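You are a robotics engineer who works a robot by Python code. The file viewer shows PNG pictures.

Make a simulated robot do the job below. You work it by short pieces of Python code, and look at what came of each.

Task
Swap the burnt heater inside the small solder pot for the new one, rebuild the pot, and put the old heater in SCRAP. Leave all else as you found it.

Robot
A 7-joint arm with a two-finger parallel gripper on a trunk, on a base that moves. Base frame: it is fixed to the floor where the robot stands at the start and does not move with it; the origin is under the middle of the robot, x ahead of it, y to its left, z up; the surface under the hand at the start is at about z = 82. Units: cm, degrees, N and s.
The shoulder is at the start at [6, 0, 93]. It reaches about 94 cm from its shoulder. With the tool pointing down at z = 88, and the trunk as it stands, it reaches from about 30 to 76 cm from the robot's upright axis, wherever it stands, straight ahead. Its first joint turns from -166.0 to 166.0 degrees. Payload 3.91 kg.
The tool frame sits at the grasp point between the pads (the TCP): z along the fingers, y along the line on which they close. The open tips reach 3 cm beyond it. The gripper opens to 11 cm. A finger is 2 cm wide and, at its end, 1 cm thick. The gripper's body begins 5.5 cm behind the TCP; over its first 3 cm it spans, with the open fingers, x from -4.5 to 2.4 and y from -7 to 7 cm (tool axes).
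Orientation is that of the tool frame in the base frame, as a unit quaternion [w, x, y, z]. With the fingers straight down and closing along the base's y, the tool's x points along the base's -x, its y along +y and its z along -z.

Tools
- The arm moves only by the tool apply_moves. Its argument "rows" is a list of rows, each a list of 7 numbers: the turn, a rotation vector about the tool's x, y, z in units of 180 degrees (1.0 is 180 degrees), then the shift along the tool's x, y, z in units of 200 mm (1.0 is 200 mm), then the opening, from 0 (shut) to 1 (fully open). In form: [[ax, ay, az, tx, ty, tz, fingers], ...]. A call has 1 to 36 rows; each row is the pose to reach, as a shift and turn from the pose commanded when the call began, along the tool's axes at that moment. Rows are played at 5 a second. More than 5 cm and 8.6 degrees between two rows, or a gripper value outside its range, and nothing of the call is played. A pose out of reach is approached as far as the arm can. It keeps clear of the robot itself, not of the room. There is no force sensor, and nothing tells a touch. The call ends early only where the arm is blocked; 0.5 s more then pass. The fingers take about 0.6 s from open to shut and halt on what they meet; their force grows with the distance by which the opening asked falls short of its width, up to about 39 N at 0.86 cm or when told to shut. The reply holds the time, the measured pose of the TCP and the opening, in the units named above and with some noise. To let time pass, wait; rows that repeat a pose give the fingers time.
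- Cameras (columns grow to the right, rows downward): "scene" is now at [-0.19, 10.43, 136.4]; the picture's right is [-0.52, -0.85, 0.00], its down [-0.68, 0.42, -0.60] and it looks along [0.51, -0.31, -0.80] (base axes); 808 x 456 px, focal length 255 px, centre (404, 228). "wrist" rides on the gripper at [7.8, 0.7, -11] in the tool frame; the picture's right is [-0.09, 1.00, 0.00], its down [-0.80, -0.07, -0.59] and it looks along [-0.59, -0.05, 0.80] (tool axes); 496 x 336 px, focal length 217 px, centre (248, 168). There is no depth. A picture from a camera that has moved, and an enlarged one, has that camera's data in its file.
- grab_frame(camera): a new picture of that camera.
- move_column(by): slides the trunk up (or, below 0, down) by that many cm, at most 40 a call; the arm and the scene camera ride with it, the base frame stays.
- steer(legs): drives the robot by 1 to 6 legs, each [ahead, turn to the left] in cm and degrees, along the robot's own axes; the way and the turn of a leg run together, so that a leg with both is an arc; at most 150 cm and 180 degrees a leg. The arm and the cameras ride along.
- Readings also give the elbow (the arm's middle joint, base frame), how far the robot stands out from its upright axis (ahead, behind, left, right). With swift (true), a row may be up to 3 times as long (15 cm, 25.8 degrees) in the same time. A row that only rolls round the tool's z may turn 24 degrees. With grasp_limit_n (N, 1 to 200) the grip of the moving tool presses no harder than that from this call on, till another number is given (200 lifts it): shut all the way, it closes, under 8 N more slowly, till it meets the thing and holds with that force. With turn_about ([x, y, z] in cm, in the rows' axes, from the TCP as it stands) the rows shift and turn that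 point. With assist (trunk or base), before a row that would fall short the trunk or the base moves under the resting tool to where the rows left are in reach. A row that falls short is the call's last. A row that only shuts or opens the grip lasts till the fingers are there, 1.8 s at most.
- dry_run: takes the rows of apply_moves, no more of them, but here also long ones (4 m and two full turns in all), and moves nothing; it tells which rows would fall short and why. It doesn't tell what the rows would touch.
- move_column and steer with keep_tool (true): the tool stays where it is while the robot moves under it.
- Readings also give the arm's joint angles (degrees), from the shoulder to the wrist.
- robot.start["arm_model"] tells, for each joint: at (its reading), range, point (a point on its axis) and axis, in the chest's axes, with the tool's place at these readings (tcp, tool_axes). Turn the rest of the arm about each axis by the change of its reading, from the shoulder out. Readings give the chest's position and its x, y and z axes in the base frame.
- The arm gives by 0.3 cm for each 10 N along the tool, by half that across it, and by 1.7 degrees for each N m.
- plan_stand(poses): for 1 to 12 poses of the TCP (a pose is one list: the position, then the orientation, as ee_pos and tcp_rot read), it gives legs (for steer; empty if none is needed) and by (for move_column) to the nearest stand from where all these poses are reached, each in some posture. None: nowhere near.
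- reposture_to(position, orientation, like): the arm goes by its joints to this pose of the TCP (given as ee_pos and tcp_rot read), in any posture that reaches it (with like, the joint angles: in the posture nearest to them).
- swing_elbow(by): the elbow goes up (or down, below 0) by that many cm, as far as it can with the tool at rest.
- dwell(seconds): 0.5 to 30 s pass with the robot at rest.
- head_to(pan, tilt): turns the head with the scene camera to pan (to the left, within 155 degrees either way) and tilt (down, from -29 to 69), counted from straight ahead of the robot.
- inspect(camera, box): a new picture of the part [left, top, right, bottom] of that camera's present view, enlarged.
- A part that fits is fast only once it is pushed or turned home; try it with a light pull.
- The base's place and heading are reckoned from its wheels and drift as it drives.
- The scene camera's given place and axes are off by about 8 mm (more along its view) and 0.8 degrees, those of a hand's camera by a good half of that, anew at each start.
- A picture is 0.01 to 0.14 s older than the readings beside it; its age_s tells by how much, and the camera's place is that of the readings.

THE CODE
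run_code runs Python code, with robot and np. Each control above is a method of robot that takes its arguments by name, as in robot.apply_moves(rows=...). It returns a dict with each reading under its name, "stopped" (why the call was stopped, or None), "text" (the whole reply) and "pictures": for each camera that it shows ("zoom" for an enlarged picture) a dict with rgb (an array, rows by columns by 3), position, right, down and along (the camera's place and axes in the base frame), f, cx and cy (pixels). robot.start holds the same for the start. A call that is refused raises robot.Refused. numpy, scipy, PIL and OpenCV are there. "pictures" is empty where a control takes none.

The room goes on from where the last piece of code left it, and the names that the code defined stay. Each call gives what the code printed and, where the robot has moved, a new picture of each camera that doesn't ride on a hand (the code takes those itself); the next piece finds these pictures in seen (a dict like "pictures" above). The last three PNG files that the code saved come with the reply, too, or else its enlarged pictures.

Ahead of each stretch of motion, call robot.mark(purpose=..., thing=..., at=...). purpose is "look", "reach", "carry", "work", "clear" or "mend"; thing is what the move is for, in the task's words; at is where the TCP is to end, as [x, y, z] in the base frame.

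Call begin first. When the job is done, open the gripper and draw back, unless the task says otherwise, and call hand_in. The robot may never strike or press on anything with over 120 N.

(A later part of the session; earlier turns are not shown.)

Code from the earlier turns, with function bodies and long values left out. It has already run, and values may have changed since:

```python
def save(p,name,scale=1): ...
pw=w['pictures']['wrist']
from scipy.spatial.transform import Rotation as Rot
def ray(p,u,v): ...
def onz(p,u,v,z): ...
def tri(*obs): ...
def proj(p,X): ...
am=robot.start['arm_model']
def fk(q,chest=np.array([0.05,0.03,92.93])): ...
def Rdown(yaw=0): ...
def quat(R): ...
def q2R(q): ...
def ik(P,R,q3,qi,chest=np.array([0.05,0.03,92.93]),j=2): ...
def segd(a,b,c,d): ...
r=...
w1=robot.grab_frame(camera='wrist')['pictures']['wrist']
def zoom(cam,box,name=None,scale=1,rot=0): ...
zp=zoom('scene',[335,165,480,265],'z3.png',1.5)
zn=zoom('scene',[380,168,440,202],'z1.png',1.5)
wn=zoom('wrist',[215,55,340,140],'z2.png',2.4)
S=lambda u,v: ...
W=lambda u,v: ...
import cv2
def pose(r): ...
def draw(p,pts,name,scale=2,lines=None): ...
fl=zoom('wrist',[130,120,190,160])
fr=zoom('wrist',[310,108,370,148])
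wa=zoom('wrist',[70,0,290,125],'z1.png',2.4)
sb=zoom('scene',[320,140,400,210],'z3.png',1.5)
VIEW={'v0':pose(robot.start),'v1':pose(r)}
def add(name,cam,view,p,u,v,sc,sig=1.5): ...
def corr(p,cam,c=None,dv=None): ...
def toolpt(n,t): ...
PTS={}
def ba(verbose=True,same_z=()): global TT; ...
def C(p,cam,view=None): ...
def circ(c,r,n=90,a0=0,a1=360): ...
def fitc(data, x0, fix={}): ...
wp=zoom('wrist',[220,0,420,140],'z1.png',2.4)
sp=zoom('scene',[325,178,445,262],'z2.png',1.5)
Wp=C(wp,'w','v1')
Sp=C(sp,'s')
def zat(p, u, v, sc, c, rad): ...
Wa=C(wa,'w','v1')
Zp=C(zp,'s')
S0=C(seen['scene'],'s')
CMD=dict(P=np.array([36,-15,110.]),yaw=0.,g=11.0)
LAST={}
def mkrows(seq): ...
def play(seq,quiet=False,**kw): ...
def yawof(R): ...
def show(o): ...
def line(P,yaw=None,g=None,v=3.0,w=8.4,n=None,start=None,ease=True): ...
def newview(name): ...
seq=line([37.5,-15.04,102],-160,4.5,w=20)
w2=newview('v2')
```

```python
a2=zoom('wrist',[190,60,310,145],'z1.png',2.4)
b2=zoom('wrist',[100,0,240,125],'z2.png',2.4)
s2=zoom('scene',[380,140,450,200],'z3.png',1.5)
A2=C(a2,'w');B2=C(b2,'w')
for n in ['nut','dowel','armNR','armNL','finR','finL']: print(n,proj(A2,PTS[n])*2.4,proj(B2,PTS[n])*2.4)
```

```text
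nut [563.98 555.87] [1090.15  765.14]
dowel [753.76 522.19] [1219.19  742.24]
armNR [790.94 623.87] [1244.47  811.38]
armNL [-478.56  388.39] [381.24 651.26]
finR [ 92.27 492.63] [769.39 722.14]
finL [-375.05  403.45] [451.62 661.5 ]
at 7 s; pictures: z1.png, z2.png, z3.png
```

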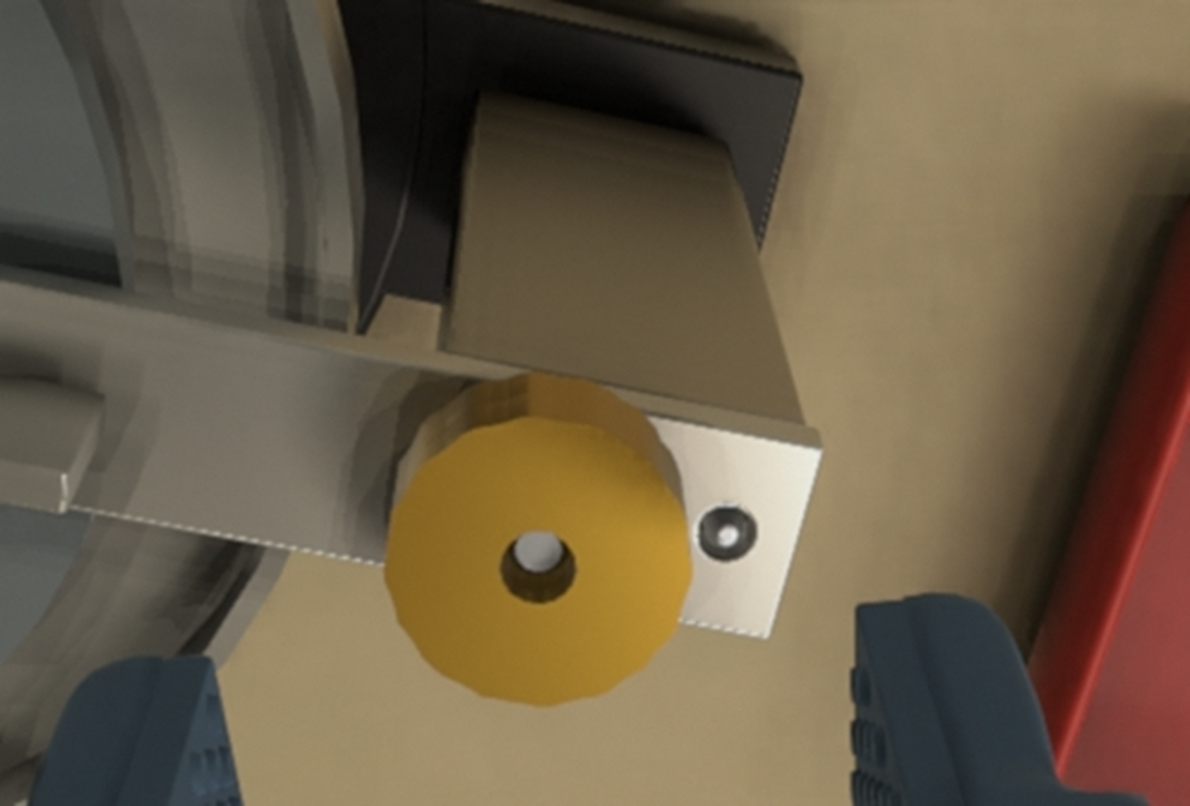

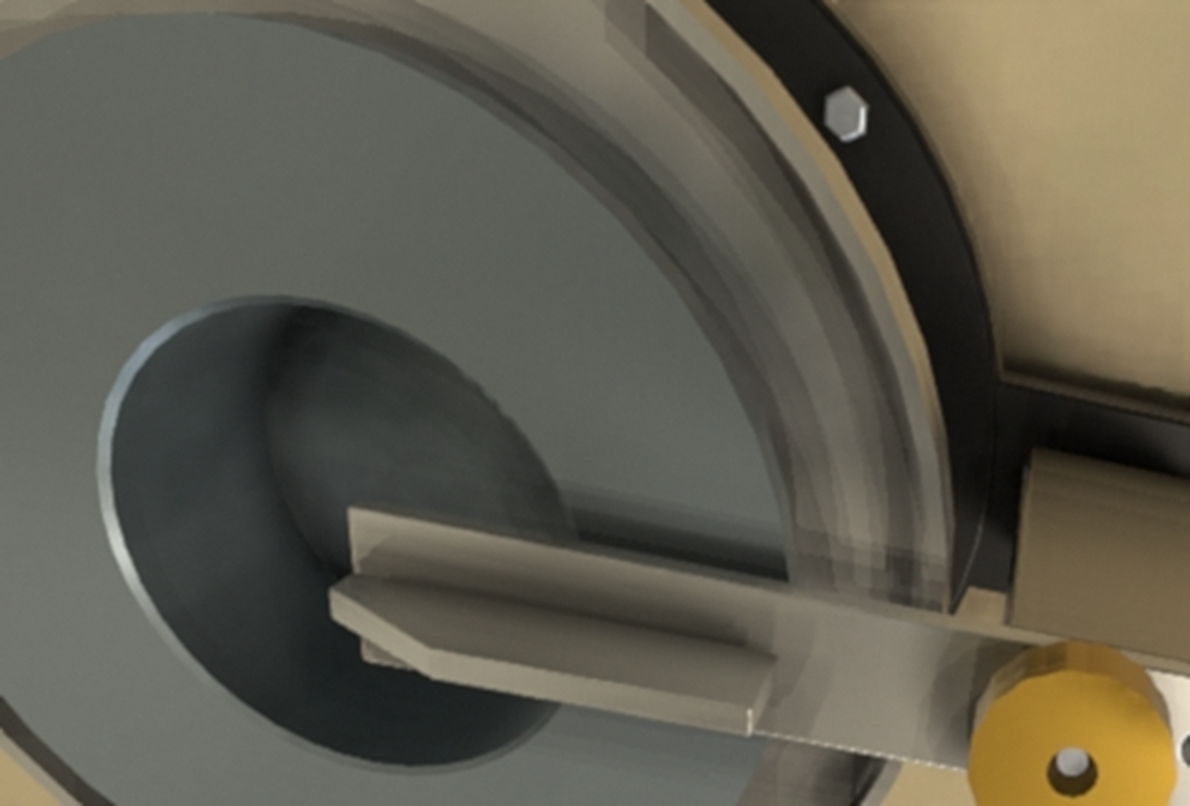

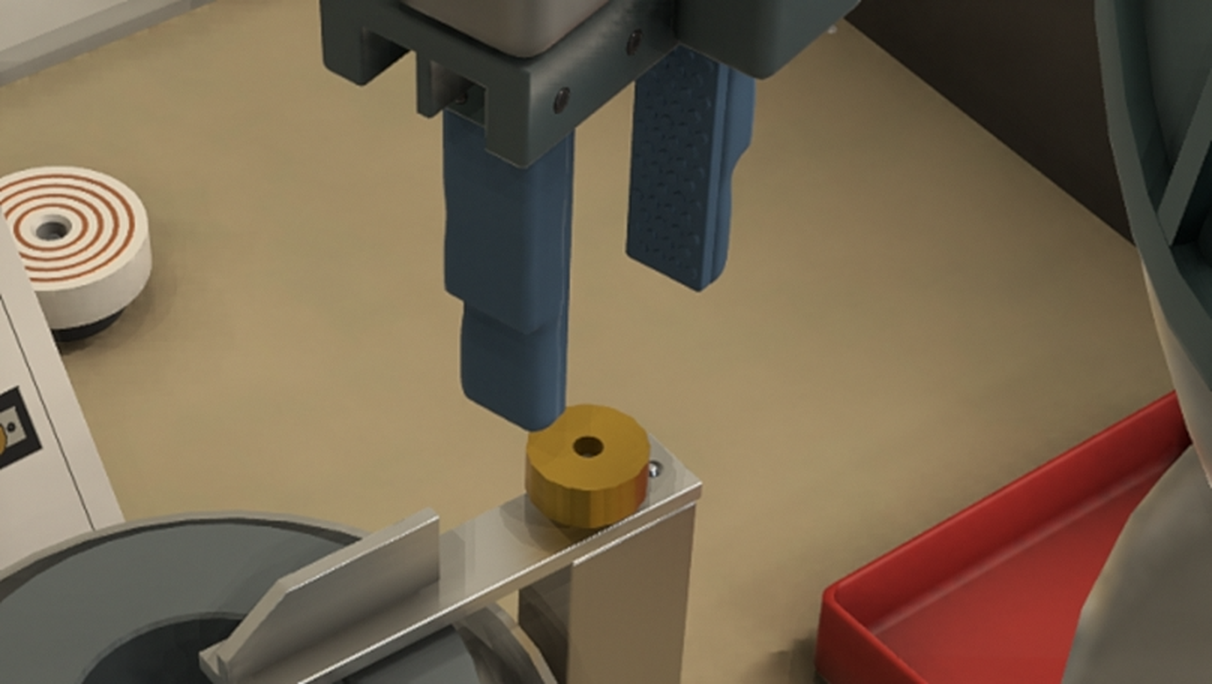

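```python
WID={'v0':11.02,'v1':11.02,'v2':4.5}
def toolpt(n,t):
    if n in('Ta','Tb','Tc','Td'): return np.array([t[3],{'Ta':-t[5],'Tb':-t[6],'Tc':t[6],'Td':t[5]}[n],t[4]])
    h=t[1] if len(n)==3 else t[1]-5.51+float(n[3:])/2
    return np.array([t[0]*(1 if n[2]=='+' else -1),h*(1 if n[1]=='+' else -1),t[2]])
for n,(u,v) in dict(nut=(538,565),dowel=(727,533),armNR=(767,637),finR=(64,511),armFR=(820,448)).items(): add(n,'w','v2',a2,u,v,2.4,3)
for n,(u,v) in dict(armNL=(362,661),finL=(432,678),armFL=(349,509)).items(): add(n,'w','v2',b2,u,v,2.4,3)
add('armFR','w','v1',wn,130,515,2.4,3);add('armFL','w','v1',wn,1041,386,2.4,3);add('armFL','s','v1',sb,796,563,1.5,3);add('armNL','s','v1',sb,838,609,1.5,3)
add('T-+4.5','w','v2',a2,212,656,2.4,5);add('T++4.5','w','v2',a2,855,604,2.4,5)
add('T++4.5','s','v2',s2,625,252,1.5,4);add('T+-4.5','s','v2',s2,699,293,1.5,4)
ba(same_z=[('armNR','armNL'),('armNR','armFL'),('armNR','armFR'),('finR','finL'),('bolt1','bolt2')])
```

```text
s [-0.29 -0.65 -2.82] [-0.26 -0.06 -0.2 ] +- [0.21 0.24 0.19] [0.23 0.19 0.14]
w [0.09 0.06 0.48] [-0.2   0.46  0.12] +- [0.03 0.07 0.09] [0.22 0.11 0.09]
tool [ 0.97  5.55  3.    2.38 -6.38  4.54  2.49]
armFL [37.81 -5.58 94.39] [0.05 0.05 0.09]
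armFR [ 38.5  -17.32  94.4 ] [0.04 0.05 0.09]
armNL [35.86 -5.7  94.4 ] [0.05 0.05 0.09]
armNR [ 36.59 -17.43  94.4 ] [0.04 0.05 0.09]
bolt1 [30.94 -0.86 83.64] [0.11 0.09 0.16]
bolt2 [ 32.48 -11.06  83.64] [0.09 0.07 0.16]
dowel [ 37.5  -16.75  94.4 ] [0.04 0.04 0.1 ]
finL [36.78 -7.25 96.28] [0.04 0.04 0.08]
finR [ 37.01 -10.97  96.28] [0.04 0.04 0.08]
foot [ 35.65 -18.09  83.31] [0.1  0.08 0.22]
heater [ 63.24 -13.55  84.67] [0.31 0.1  0.34]
nut [ 37.42 -14.94  95.99] [0.04 0.04 0.09]
pC6 [52.84 21.69 94.61] [0.12 0.13 0.16]
pFootA [52.91 -8.01 89.06] [0.16 0.07 0.21]
pHole6 [48.3  14.56 85.48] [0.12 0.11 0.17]
pL56 [46.34 21.03 83.37] [0.12 0.13 0.17]
pL67 [47.4  11.03 83.4 ] [0.11 0.1  0.17]
pNut6 [50.45 16.43 89.56] [0.11 0.11 0.16]
pNutA [52.37 -6.71 88.33] [0.13 0.07 0.18]
peg [ 71.78 -38.    83.02] [0.75 0.62 0.57]
shBL [44.99 31.87 82.35] [0.64 0.44 1.09]
shBR [49.32 -9.76 82.89] [0.19 0.1  0.32]
rms 0.7356219363888309 [('T-+4.5', 'w', 'v2', array([ 5.2, -3. ])), ('T++4.5', 'w', 'v2', array([ 4.1, -3.1]))]
at 7 s; pictures: none, as the robot has not moved
```

```python
for v,p in (('v0',pw),('v1',w1),('v2',w2)):
    P,R=VIEW[v]
    print(v,R.T@(p['position']-P),np.round(R.T@p['right'],4).tolist(),np.round(R.T@p['along'],4).tolist())
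print(LAST['r']['tcp_rot'])
for nm,p,uvs,sc in (('fl',fl,[(548,214),(686,604)],2),('fr',fr,[(268,196),(208,612)],2),('a2',a2,[(212,656),(855,604)],2.4)):
    print(nm,p['f'],p['cx'],p['cy'],[(round(((u+.5)/sc-p['cx'])/p['f']*217.3+248,2),round(((v+.5)/sc-p['cy'])/p['f']*217.3+168,2)) for u,v in uvs])
```

```text
v0 [  7.87   0.56 -10.93] [-0.0873, 0.9962, 0.0025] [-0.591, -0.0538, 0.8049]
v1 [  7.84   0.7  -10.86] [-0.0866, 0.9963, -0.0012] [-0.5935, -0.0506, 0.8031]
v2 [  7.73   0.56 -10.93] [-0.0886, 0.9961, 0.0013] [-0.5914, -0.0537, 0.8045]
[0.003, 0.985, 0.174, 0.001]
fl 1796.5 975.5 399.5 [(163.18, 132.65), (171.52, 156.24)]
fr 1796.5 -512.5 498.7 [(326.23, 119.56), (322.6, 144.72)]
a2 859.0 240.1 426.9 [(209.66, 129.21), (277.44, 123.72)]
at 7 s; pictures: none, as the robot has not moved
```

```python
for v,p,(P,R) in (('v1',w1,(np.array([36,-15,110.]),Rdown(0))),('v2',w2,(CMD['P'],Rdown(CMD['yaw']))),('v0',pw,(np.array(am['tcp'])+[0.05,0.03,92.93],np.array(am['tool_axes']).T))):
    print(v,(R.T@(p['position']-P)).round(3).tolist(),np.round(R.T@p['right'],4).tolist(),np.round(R.T@p['along'],4).tolist())
for v,rr in (('v0',robot.start),('v1',r),('v2',LAST['r'])):
    p,R,_=fk(np.array(rr['joint angles']),np.array(rr['chest position']));print(v,p,rr['ee_pos'],rr['chest position'],rr['chest axes'])
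print(robot.start['pictures'].keys())
```

```text
v1 [7.86, 0.63, -10.94] [-0.0886, 0.9961, -0.0008] [-0.5902, -0.0518, 0.8055]
v2 [7.696, 0.492, -11.0] [-0.088, 0.9962, -0.0048] [-0.5907, -0.0483, 0.8054]
v0 [8.0, 0.623, -10.94] [-0.0874, 0.9962, 0.0025] [-0.5926, -0.054, 0.8037]
v0 [ 36.92  18.32 107.75] [36.8, 18.44, 107.78] [0.05, 0.03, 92.93] [[1.0, 0.0, 0.0], [0.0, 1.0, -0.0001], [0.0, 0.0001, 1.0]]
v1 [ 36.02 -15.05 109.99] [35.94, -15.09, 110.05] [0.06, 0.02, 92.9] [[1.0, 0.0, -0.0002], [0.0, 1.0, 0.0], [0.0002, 0.0, 1.0]]
v2 [ 37.52 -15.   101.95] [37.48, -15.05, 102.06] [0.02, 0.02, 92.95] [[1.0, 0.0, 0.0004], [0.0, 1.0, 0.0], [-0.0004, 0.0, 1.0]]
dict_keys(['scene', 'wrist'])
at 7 s; pictures: none, as the robot has not moved
```

```python
NOMP=np.array([7.82,0.61,-10.92])
_r=np.array([-0.0877,0.9961,0.0010]);_a=np.array([-0.5918,-0.0529,0.8043]);_a/=np.linalg.norm(_a);_r-=_a*(_a@_r);_r/=np.linalg.norm(_r)
NOMA=np.array([_r,np.cross(_a,_r),_a]).T
def toolfromcam(p):
    A=np.array([p['right'],p['down'],p['along']],float).T
    R=Rot.from_matrix(A@NOMA.T).as_matrix();return np.array(p['position'],float)-R@NOMP,R
for v,p in (('v0',pw),('v1',w1),('v2',w2)): VIEW[v]=toolfromcam(p);print(VIEW[v][0])
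def newview(name):
    p=robot.grab_frame(camera='wrist')['pictures']['wrist'];VIEW[name]=toolfromcam(p);return p
import inspect as _i
SZ=[('armNR','armNL'),('armNR','armFL'),('armNR','armFR'),('finR','finL'),('bolt1','bolt2')]
ba(same_z=SZ)
def intool(p,view=None):
    # the picture with its camera expressed in the tool frame
    q=dict(p);q.update(position=NOMP,right=NOMA[:,0],down=NOMA[:,1],along=NOMA[:,2]);return corr(q,'w')
T2=intool(a2);print('nut in tool',onz(T2,538.5/2.4,565.5/2.4,102.03-95.99))
```

```text
[ 36.74  18.38 107.78]
[ 35.94 -14.97 110.  ]
[ 37.38 -15.02 102.07]
s [-0.52 -0.6  -2.84] [-0.28  0.13 -0.26] +- [0.21 0.24 0.19] [0.22 0.2  0.14]
w [0.21 0.07 0.51] [-0.09  0.41  0.08] +- [0.03 0.06 0.08] [0.21 0.11 0.09]
tool [ 0.98  5.56  3.    2.34 -6.4   4.55  2.5 ]
armFL [37.82 -5.54 94.28] [0.05 0.05 0.09]
armFR [ 38.52 -17.32  94.28] [0.04 0.05 0.09]
armNL [35.87 -5.66 94.29] [0.05 0.05 0.09]
armNR [ 36.61 -17.43  94.29] [0.04 0.04 0.09]
bolt1 [30.91 -0.84 83.54] [0.11 0.09 0.16]
bolt2 [ 32.46 -11.06  83.54] [0.09 0.06 0.16]
dowel [ 37.52 -16.74  94.29] [0.04 0.04 0.1 ]
finL [36.79 -7.21 96.18] [0.04 0.04 0.08]
finR [ 37.02 -10.95  96.17] [0.04 0.04 0.08]
foot [ 35.63 -18.11  83.2 ] [0.1  0.08 0.22]
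heater [ 63.24 -13.56  84.54] [0.31 0.1  0.34]
nut [ 37.44 -14.93  95.88] [0.04 0.04 0.09]
pC6 [52.87 21.74 94.43] [0.12 0.13 0.15]
pFootA [52.93 -8.   88.93] [0.16 0.07 0.21]
pHole6 [48.31 14.59 85.3 ] [0.11 0.11 0.17]
pL56 [46.34 21.06 83.18] [0.12 0.13 0.17]
pL67 [47.4  11.06 83.23] [0.11 0.1  0.17]
pNut6 [50.47 16.47 89.38] [0.11 0.11 0.16]
pNutA [52.38 -6.7  88.19] [0.13 0.06 0.18]
peg [ 71.9  -38.15  82.82] [0.75 0.63 0.58]
shBL [44.98 31.94 82.17] [0.64 0.43 1.09]
shBR [49.33 -9.76 82.75] [0.19 0.1  0.32]
rms 0.32707670051227644 []
nut in tool [ 0.11 -0.07  6.04]
at 7 s; pictures: none, as the robot has not moved
```

```python
NUT=np.array([37.5,-14.94])
play(line([*NUT,97.75],-182,3.8,n=4))
a3=zoom('wrist',[190,95,310,180],'z1.png',2)
play([(CMD['P'],CMD['yaw'],0)])
b3=zoom('wrist',[190,95,310,180],'z2.png',2)
s3=zoom('scene',[390,160,440,195],'z3.png',1.3)
```

```text
t 8.5 pos [ 37.45 -15.01  97.76] d [-0.05 -0.07  0.01] dyaw -0.29 tilt [-0.23  0.  ] w 3.81 q [-16.0, -3.2, -39.9, 120.1, -2.4, 62.6, 159.5] elbow [7.72, -1.9, 131.1] col -37.5
t 9.1 pos [ 37.45 -15.    97.75] d [-0.05 -0.06  0.  ] dyaw 0.17 tilt [-0.23  0.  ] w 2.56 q [-16.0, -3.2, -39.9, 120.1, -2.5, 62.6, 159.1] elbow [7.72, -1.9, 131.1] col -37.5
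at 9 s; pictures: scene, z1.png, z2.png, z3.png
```

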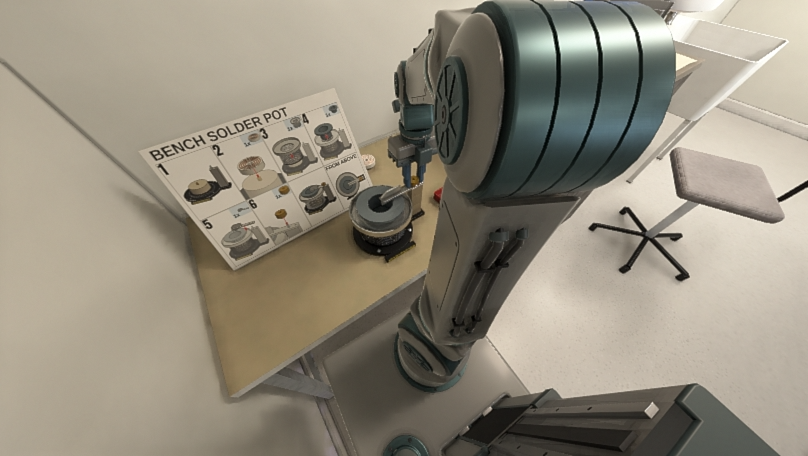

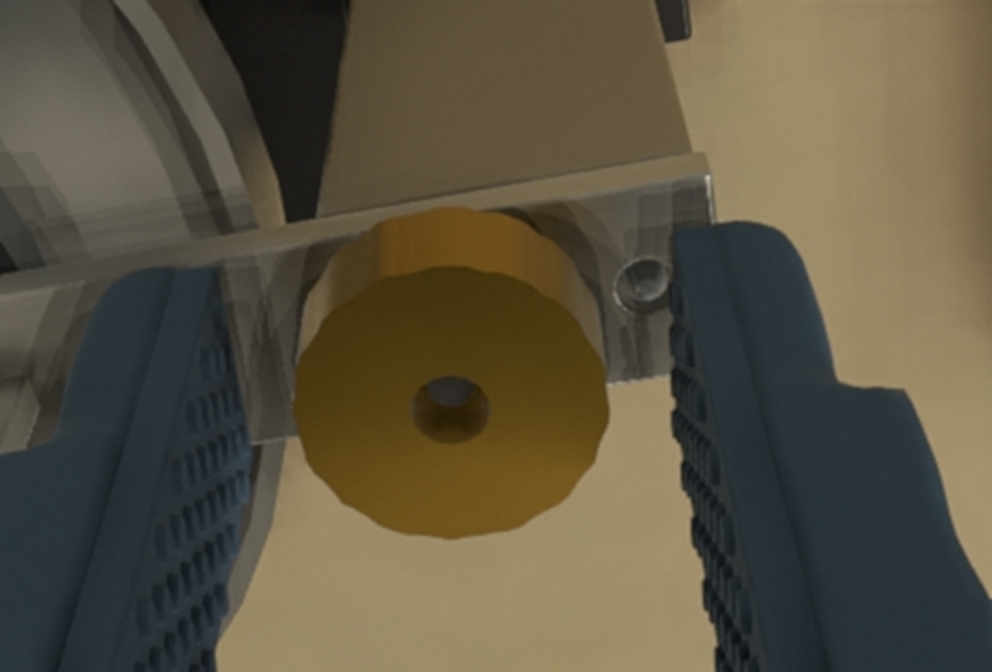

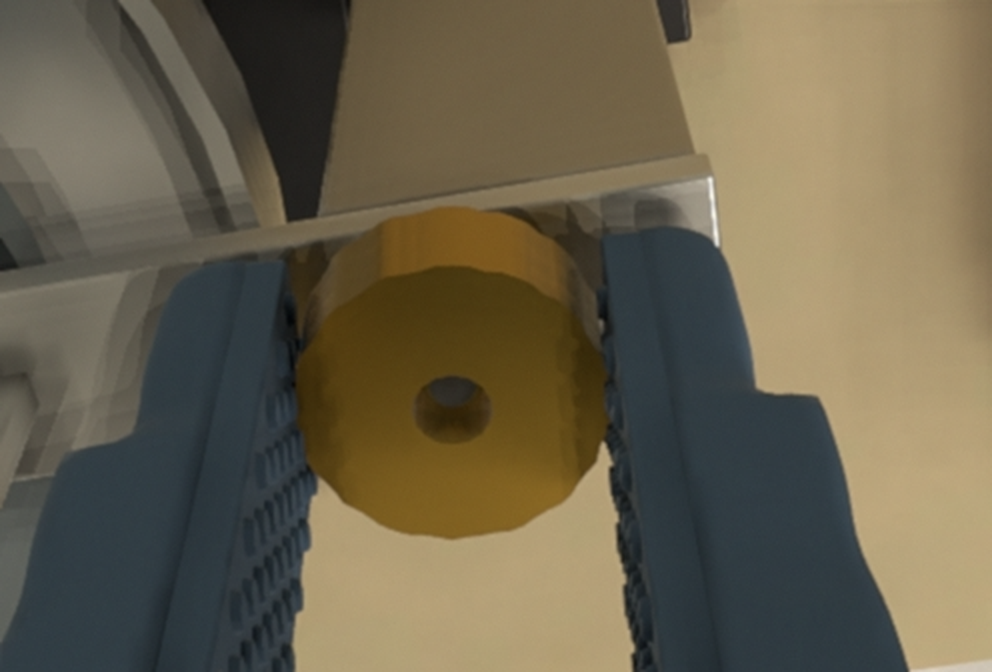

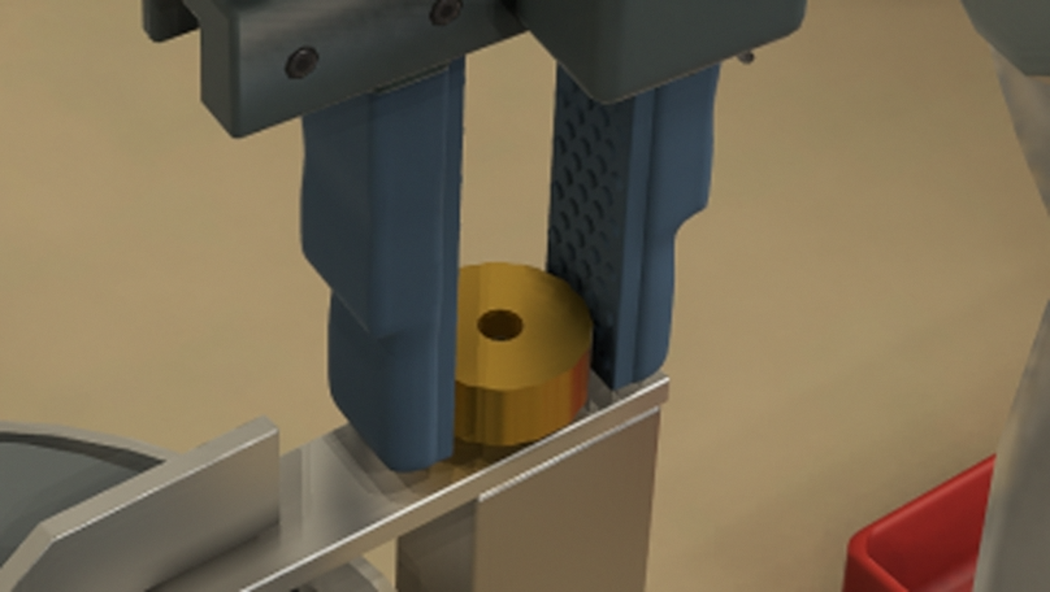

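```python
print(onz(intool(b3),453.5/2,409.5/2,97.75-95.88))
robot.mark(purpose='work',thing='brass nut of the solder pot',at=[*NUT,97.8])
play(line(CMD['P'],-182+180,0,n=10))
b4=zoom('wrist',[190,95,310,180],'z2.png',2)
s4=zoom('scene',[390,160,440,195],'z3.png',1.3)
```

```text
[0.04 0.   1.87]
t 11.6 pos [ 37.47 -15.    97.8 ] d [-0.03 -0.06  0.05] dyaw 0.28 tilt [ 0.11 -0.  ] w 2.56 q [-27.5, -4.2, -50.7, 120.3, -3.6, 62.3, -19.6] elbow [6.83, -2.77, 131.24] col -37.5
at 12 s; pictures: scene, z2.png, z3.png
```

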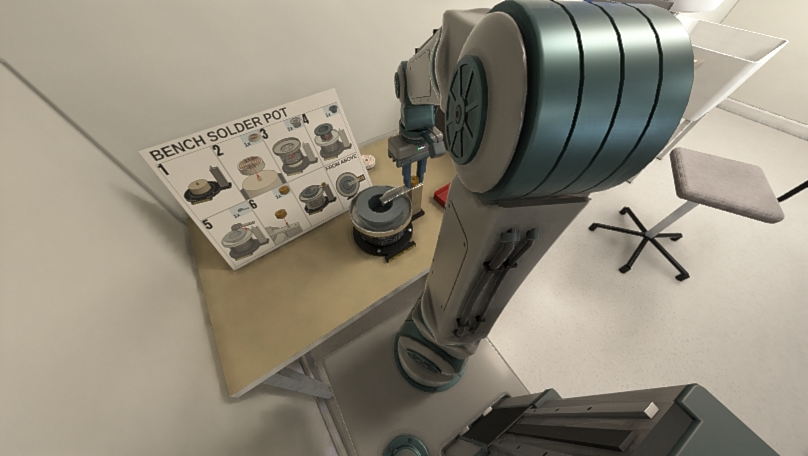

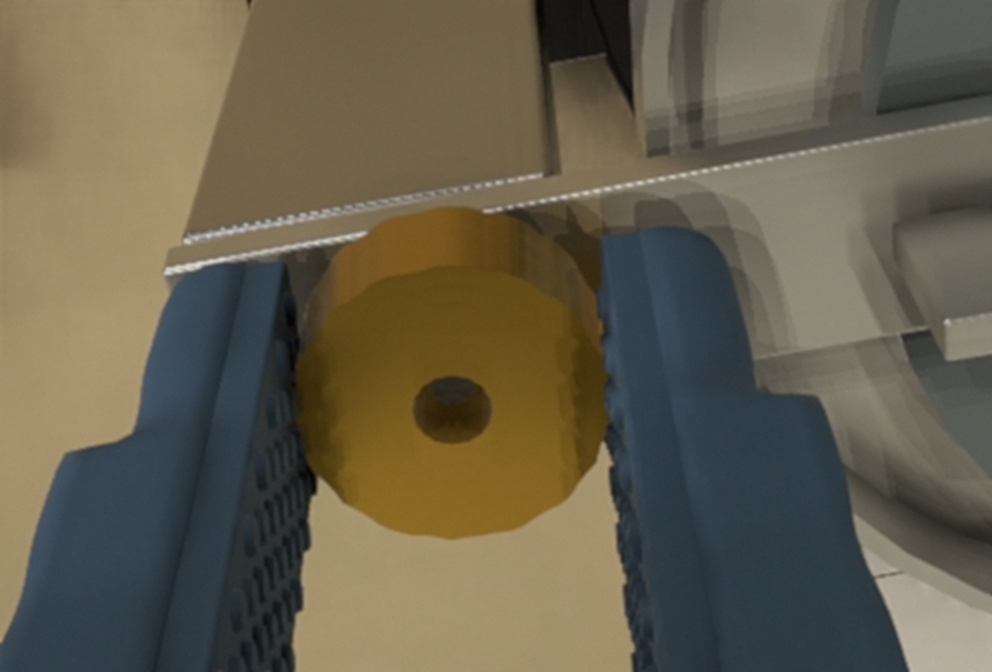

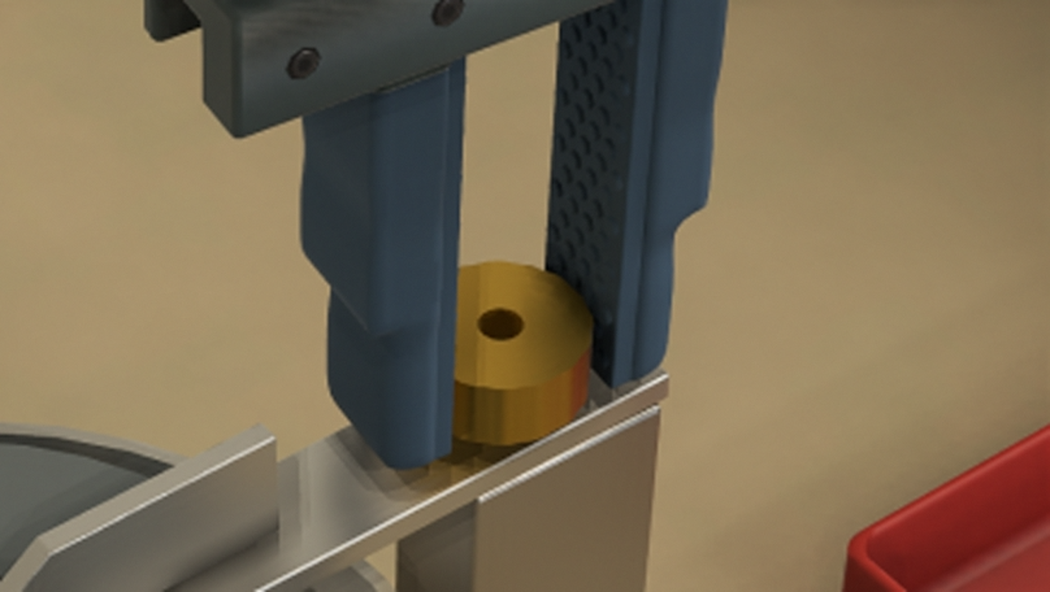

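```python
seq=line(CMD['P']+[0,0,0.2],CMD['yaw']+142,0,n=7)
try: play(seq)
except robot.Refused as ex:
    print('refused',ex)
    play(line(CMD['P']+[0,0,0.2],CMD['yaw']+8,0,n=1)+line(CMD['P']+[0,0,0.2],CMD['yaw']+142,0,n=6,start=(CMD['P']+[0,0,0.2],CMD['yaw']+8,0)))
b5=zoom('wrist',[190,95,310,180],'z2.png',2)
s5=zoom('scene',[390,160,440,195],'z3.png',1.3)
```

```text
t 13.5 pos [ 37.44 -14.82  97.76] d [-0.06  0.12 -0.19] dyaw 0.01 tilt [-0.22  0.08] w 2.56 q [-47.3, -7.2, -68.0, 119.9, -7.4, 63.2, -157.3] elbow [6.2, -4.69, 130.85] col -37.5
at 13 s; pictures: scene, z2.png, z3.png
```

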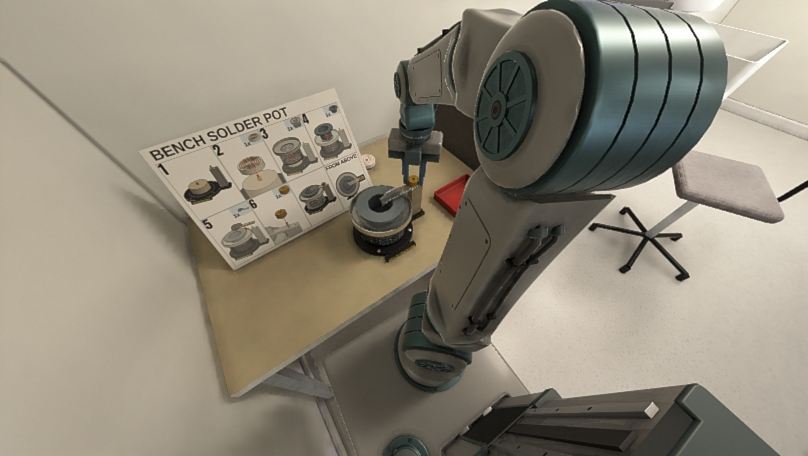

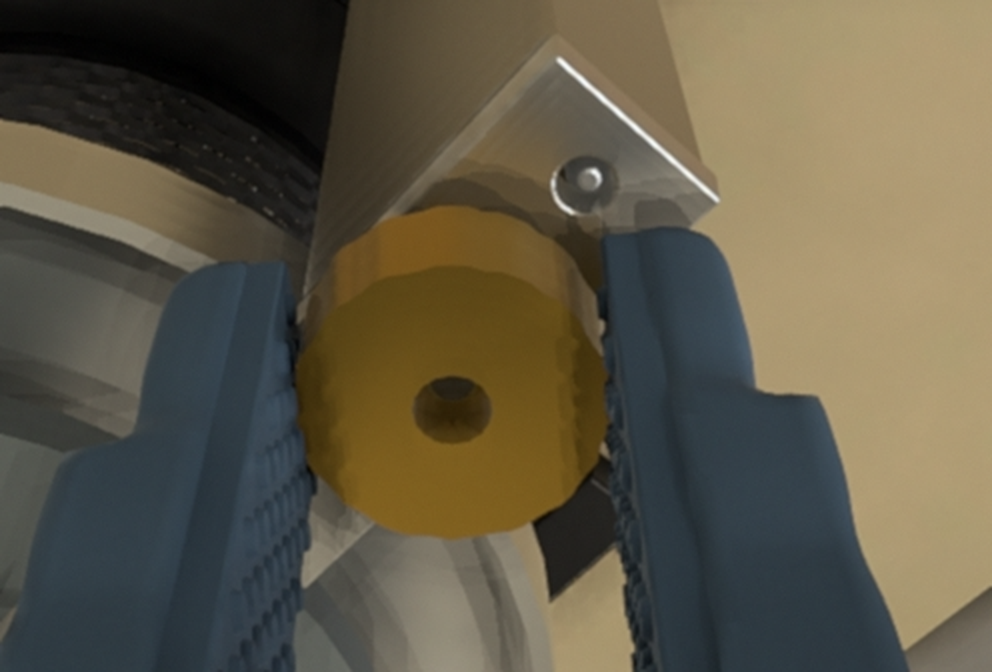

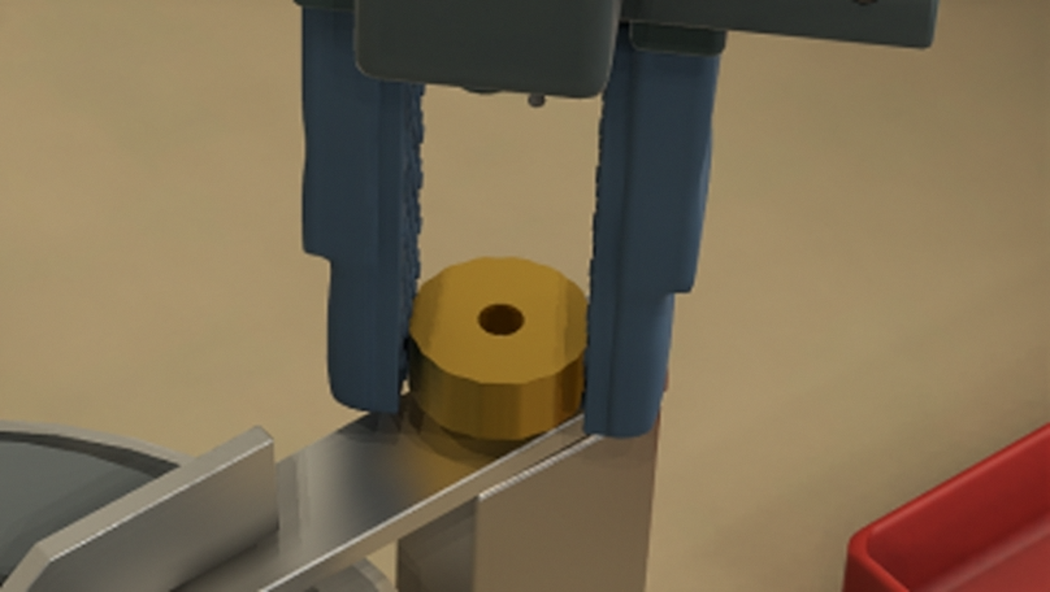

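```python
from scipy import ndimage as ndi
def nuthole(p):
    im=p['rgb'].astype(float);R_,G_,B_=im[...,0],im[...,1],im[...,2]
    gold=(R_>80)&(B_<0.45*R_)&(G_>0.55*R_)&(G_<0.9*R_)
    lab,n=ndi.label(gold);k=np.argmax(ndi.sum(gold,lab,range(1,n+1)))+1
    m=ndi.binary_fill_holes(lab==k)&(lab!=k)
    lab,n=ndi.label(m);k=np.argmax(ndi.sum(m,lab,range(1,n+1)))+1
    v,u=ndi.center_of_mass(lab==k);return np.array([u+.5,v+.5])
def shift(a,b,box):
    x0,y0,x1,y1=box;A=cv2.cvtColor(a['rgb'],cv2.COLOR_RGB2GRAY).astype(np.float32);B=cv2.cvtColor(b['rgb'],cv2.COLOR_RGB2GRAY).astype(np.float32)
    m=cv2.matchTemplate(B[y0-12:y1+12,x0-12:x1+12],A[y0:y1,x0:x1],cv2.TM_CCOEFF_NORMED)
    j,i=np.unravel_index(m.argmax(),m.shape);sub=lambda a,b,c:0.5*(a-c)/(a-2*b+c)
    return np.array([i-12+sub(*m[j,i-1:i+2]),j-12+sub(*m[j-1:j+2,i])])
PXCM=float((proj(C(s3,'s'),PTS['nut'])-proj(C(s3,'s'),PTS['nut']+[0,0,1]))[1]);print(PXCM)
h0=nuthole(s3)
def rise(p):
    sh=shift(s3,p,(640,375,740,440));h=nuthole(p);return h,sh,round(float(-(h-sh-h0)[1]/PXCM),3)
print(h0,rise(s4),rise(s5))
turned=322
def stroke_off(z0,dz):
    P=np.array([*NUT,z0])
    seq=[(CMD['P'].copy(),CMD['yaw'],3.6)]+line(P,-182,3.6,n=14,start=(CMD['P'],CMD['yaw'],3.6))
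    seq+=[(P,-182,0)]+line(P+[0,0,dz],140,0,n=14,start=(P,-182,0))
    return play(seq)
stroke_off(97.85,0.3);turned+=322
b6=zoom('wrist',[190,95,310,180],'z2.png',2)
s6=zoom('scene',[390,160,440,195],'z3.png',1.3);print(rise(s6))
```

```text
40.31793311064348
[385.2  250.78] (array([385.35, 250.19]), array([-0.08,  0.94]), 0.038) (array([385.57, 246.54]), array([-0.21, -0.37]), 0.096)
t 21.0 pos [ 37.58 -15.07  97.89] d [ 0.08 -0.13 -0.26] dyaw -0.13 tilt [0.08 0.22] w 2.58 q [-47.1, -7.9, -67.4, 120.0, -8.0, 63.2, -156.3] elbow [6.03, -5.36, 130.87] col -37.5
(array([384.5, 244.9]), array([-0.76,  1.01]), 0.171)
at 21 s; pictures: scene, z2.png, z3.png
```

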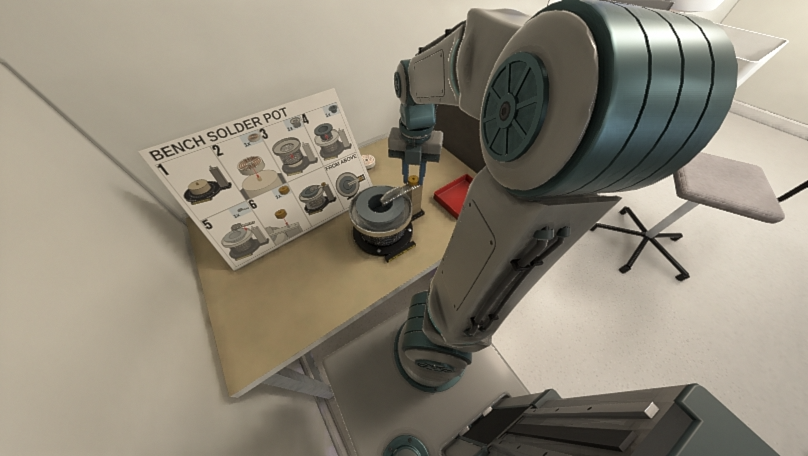

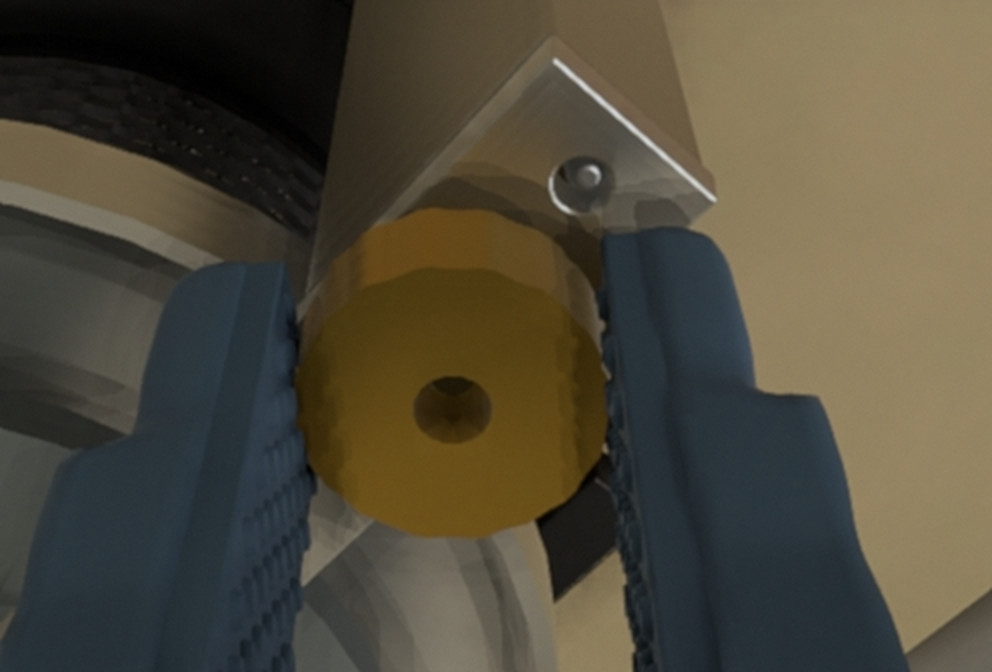

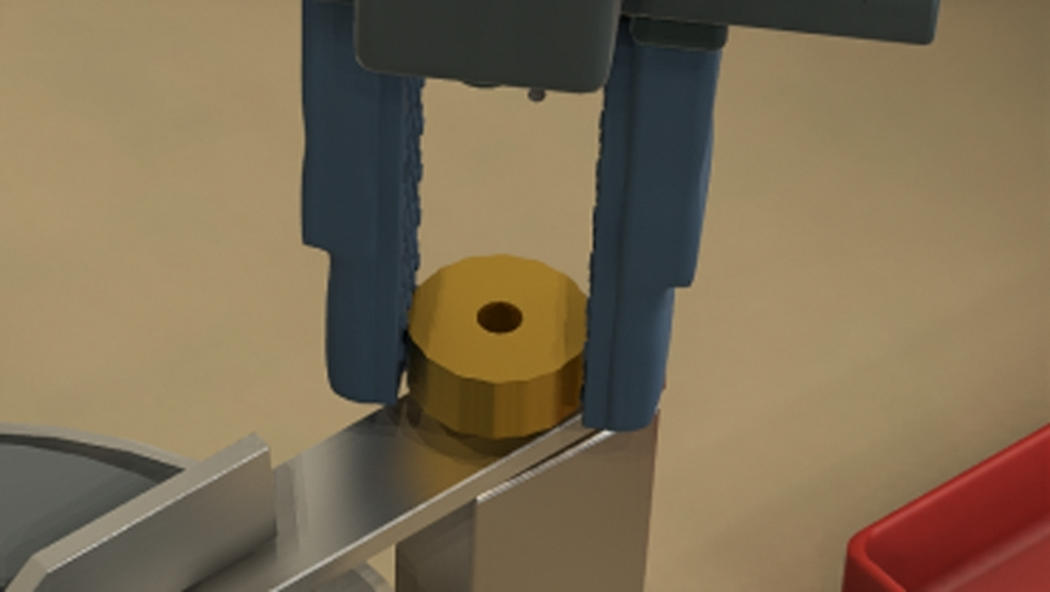

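```python
stroke_off(97.93,0.3);turned+=322
b6=zoom('wrist',[190,95,310,180],'z2.png',2)
s6=zoom('scene',[390,160,440,195],'z3.png',1.3);print(turned,rise(s6))
```

```text
t 28.3 pos [ 37.51 -14.86  97.97] d [ 0.01  0.08 -0.26] dyaw 0.27 tilt [0.15 0.07] w 2.58 q [-45.7, -7.5, -66.3, 119.9, -7.6, 63.3, -157.2] elbow [6.26, -5.06, 130.91] col -37.5
966 (array([385.6 , 242.38]), array([-0.47,  1.54]), 0.246)
at 28 s; pictures: scene, z2.png, z3.png
```

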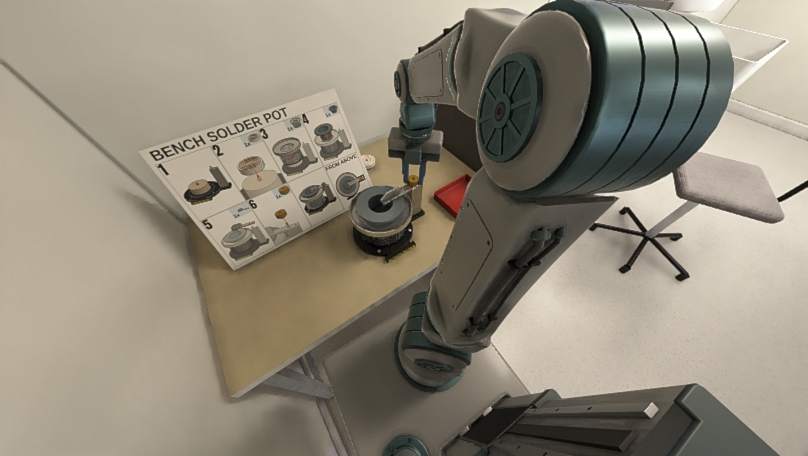

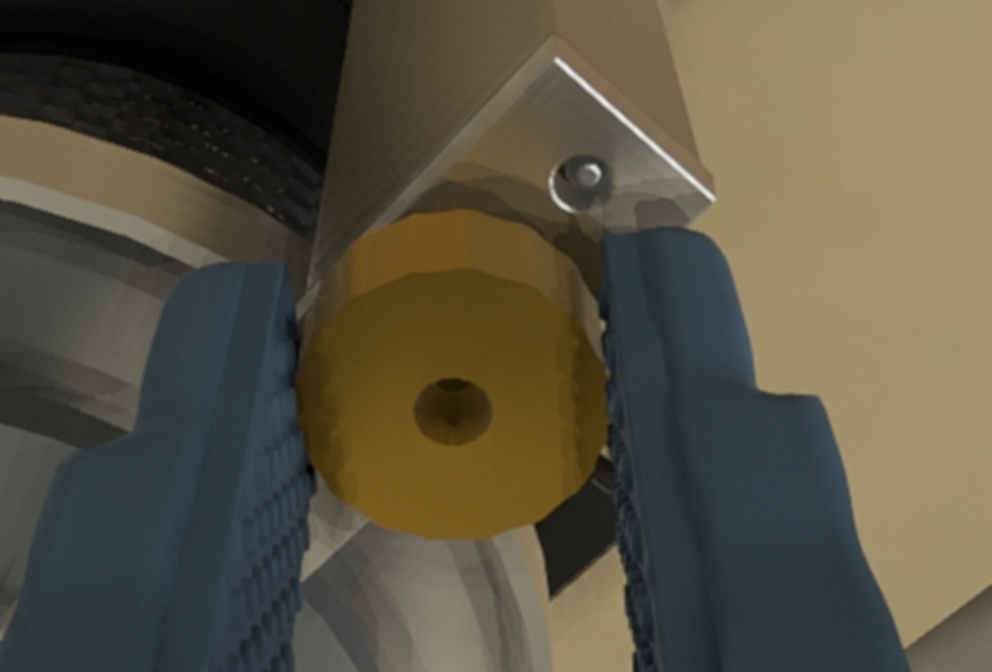

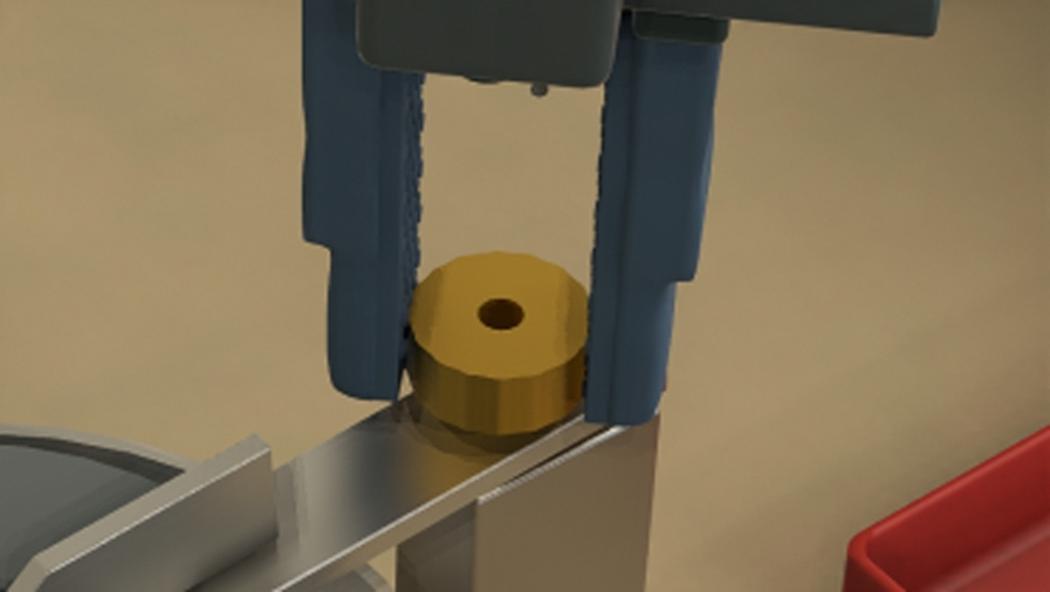

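```python
last=0.246
for k in range(3):
    o=stroke_off(97.75+turned/3600,0.3);turned+=322
    s6=zoom('scene',[390,160,440,195],'z3.png',1.3);h,sh,ri=rise(s6);print(turned,h,sh,ri)
    if o['stopped'] or ri-last>0.17 or ri-last<0.03: break
    last=ri
b6=zoom('wrist',[190,95,310,180],'z2.png',2)
```

```text
t 35.6 pos [ 37.48 -14.84  97.98] d [-0.02  0.1  -0.34] dyaw 0.23 tilt [0.25 0.03] w 2.58 q [-44.1, -7.3, -64.8, 120.0, -7.3, 63.2, -157.5] elbow [5.72, -4.78, 130.81] col -37.5
1288 [385.99 238.2 ] [0.25 1.3 ] 0.344
t 43.0 pos [ 37.5  -14.89  98.41] d [0.   0.05 0.  ] dyaw 0.12 tilt [-0.04 -0.11] w 2.58 q [-46.2, -8.0, -66.2, 119.4, -8.2, 64.1, -156.3] elbow [6.19, -5.24, 130.81] col -37.5
1610 [385.53 226.35] [0.03 0.67] 0.623
at 43 s; pictures: scene, z3.png, z2.png
```

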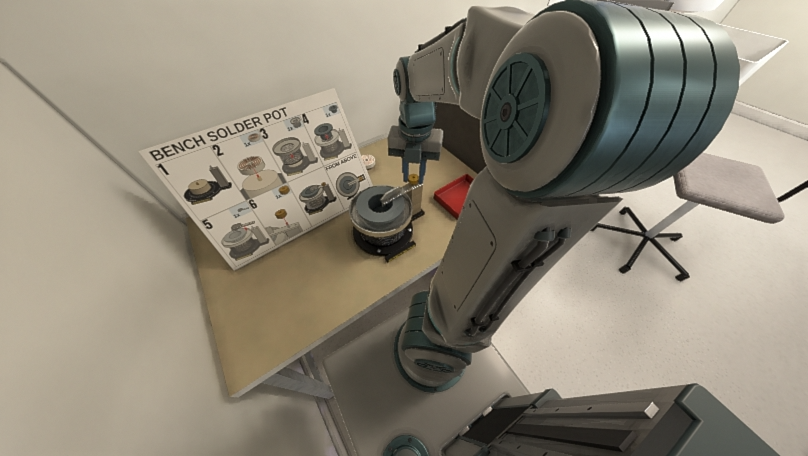

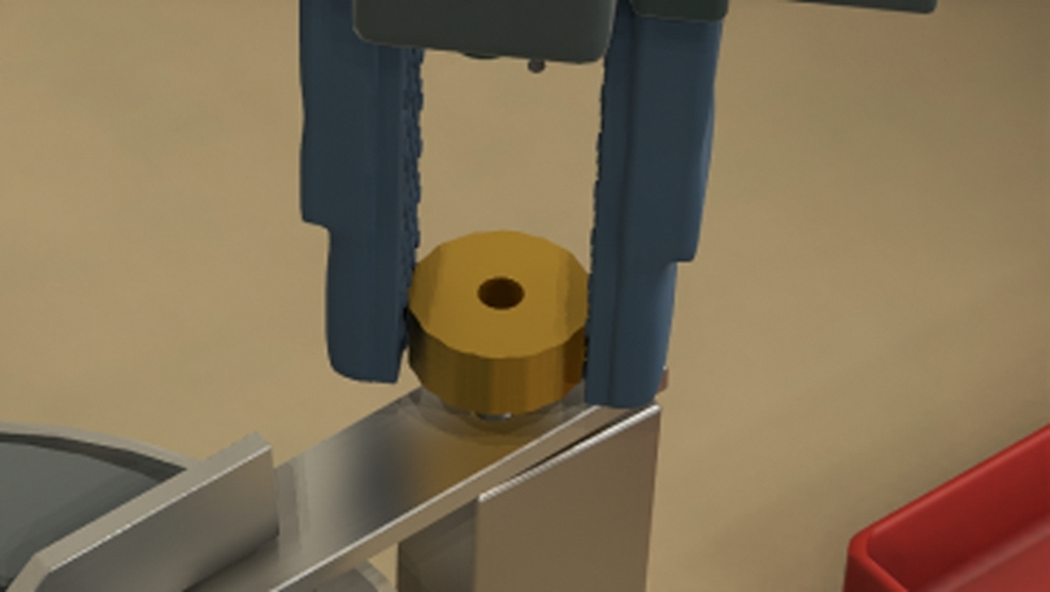

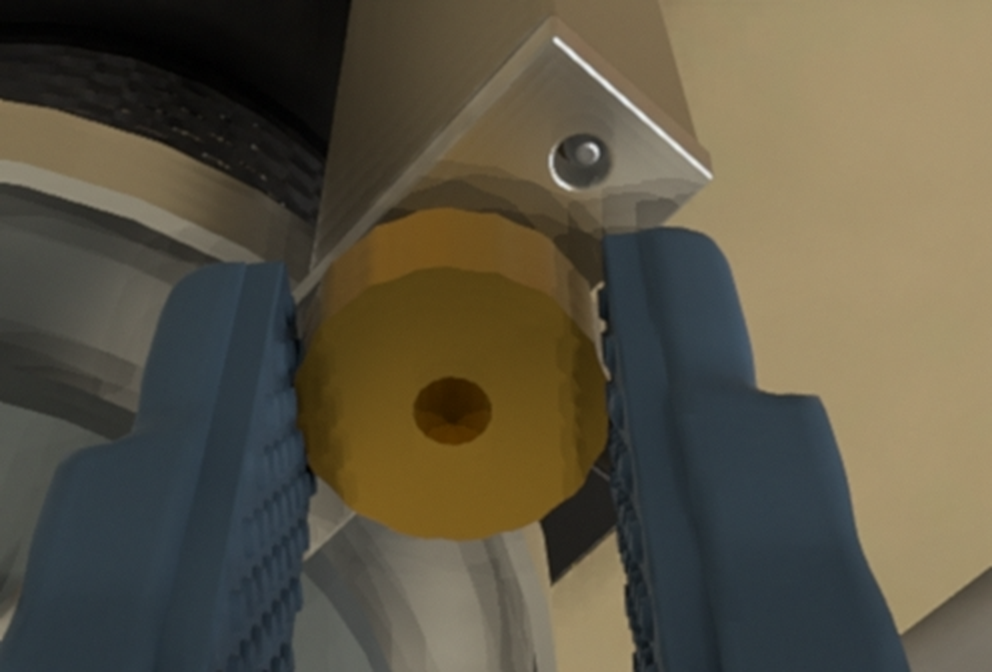

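```python
Zp=C(zp,'s');Sp=C(sp,'s')
def zvert(p,u,v,sc,xy):
    o,d=ray(p,(u+.5)/sc,(v+.5)/sc);t=(np.array(xy[:2])-o[:2])@d[:2]/(d[:2]@d[:2]);return o+t*d
print(zvert(Sp,930,279,1.5,PTS['foot']),zvert(Sp,929,297,1.5,PTS['foot']))
print('nut in tool',onz(intool(b6),453.5/2,410.5/2,1.88))
robot.mark(purpose='carry',thing='brass nut of the solder pot',at=[48,-23,85.6])
def spline(pts,n,ease=False):
    # pts: list of (x,y,z,yaw,g); smooth path through them, n rows
    from scipy.interpolate import PchipInterpolator
    A=np.array([[*CMD['P'],CMD['yaw'],CMD['g']]]+[list(p) for p in pts],float)
    d=np.maximum(np.linalg.norm(np.diff(A[:,:3],axis=0),axis=1),np.abs(np.diff(A[:,3]))*0.45)
    s=np.r_[0,np.cumsum(d**0.75)];f=PchipInterpolator(s,A)
    while True:
        t=np.arange(0,n+1)/n
        if ease: t=0.5*t+0.5*(3*t**2-2*t**3)
        B=f(t*s[-1])
        if np.linalg.norm(np.diff(B[:,:3],axis=0),axis=1).max()<4.8 and np.abs(np.diff(B[:,3])).max()<8.4: break
        n+=1
    return [(b[:3],b[3],b[4]) for b in B[1:]]
seq=line([*NUT,100.0],n=2)
seq+= [] 
play(seq,quiet=True) if False else None
seq=spline([(*NUT,100.2,140,0),(41,-18,101.5,125,0),(47.5,-22.7,95,98,0),(48,-23,87,93.4,0)],13,ease=True)
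print(np.array([[*p,y] for p,y,g in seq]))
play(seq)
w7=newview('v7');save(w7,'w.png',2.4)
s7=zoom('scene',[385,160,445,200],'z3.png',1.3)
```

```text
[ 35.65 -18.09  83.12] [ 35.62 -18.12  82.14]
nut in tool [0.02 0.   1.88]
[[ 37.5  -14.94  99.5  140.  ]
 [ 37.53 -14.97 100.36 139.85]
 [ 38.27 -15.64 100.94 136.69]
 [ 39.75 -16.95 101.37 130.32]
 [ 41.33 -18.26 101.47 123.64]
 [ 43.19 -19.66 100.62 116.13]
 [ 45.24 -21.13  98.88 108.02]
 [ 46.85 -22.26  96.75 101.31]
 [ 47.54 -22.73  94.7   97.65]
 [ 47.77 -22.86  92.62  95.65]
 [ 47.91 -22.95  90.48  94.27]
 [ 47.98 -22.99  88.54  93.57]
 [ 48.   -23.    87.    93.4 ]]
t 46.0 pos [ 48.02 -23.09  86.83] d [ 0.02 -0.09 -0.17] dyaw 0.09 tilt [-0.25  0.07] w 2.58 q [-16.0, 37.4, -61.5, 105.8, 37.8, 60.5, -154.1] elbow [30.49, 3.48, 121.94] col -37.5
at 46 s; pictures: scene, w.png, z3.png
```

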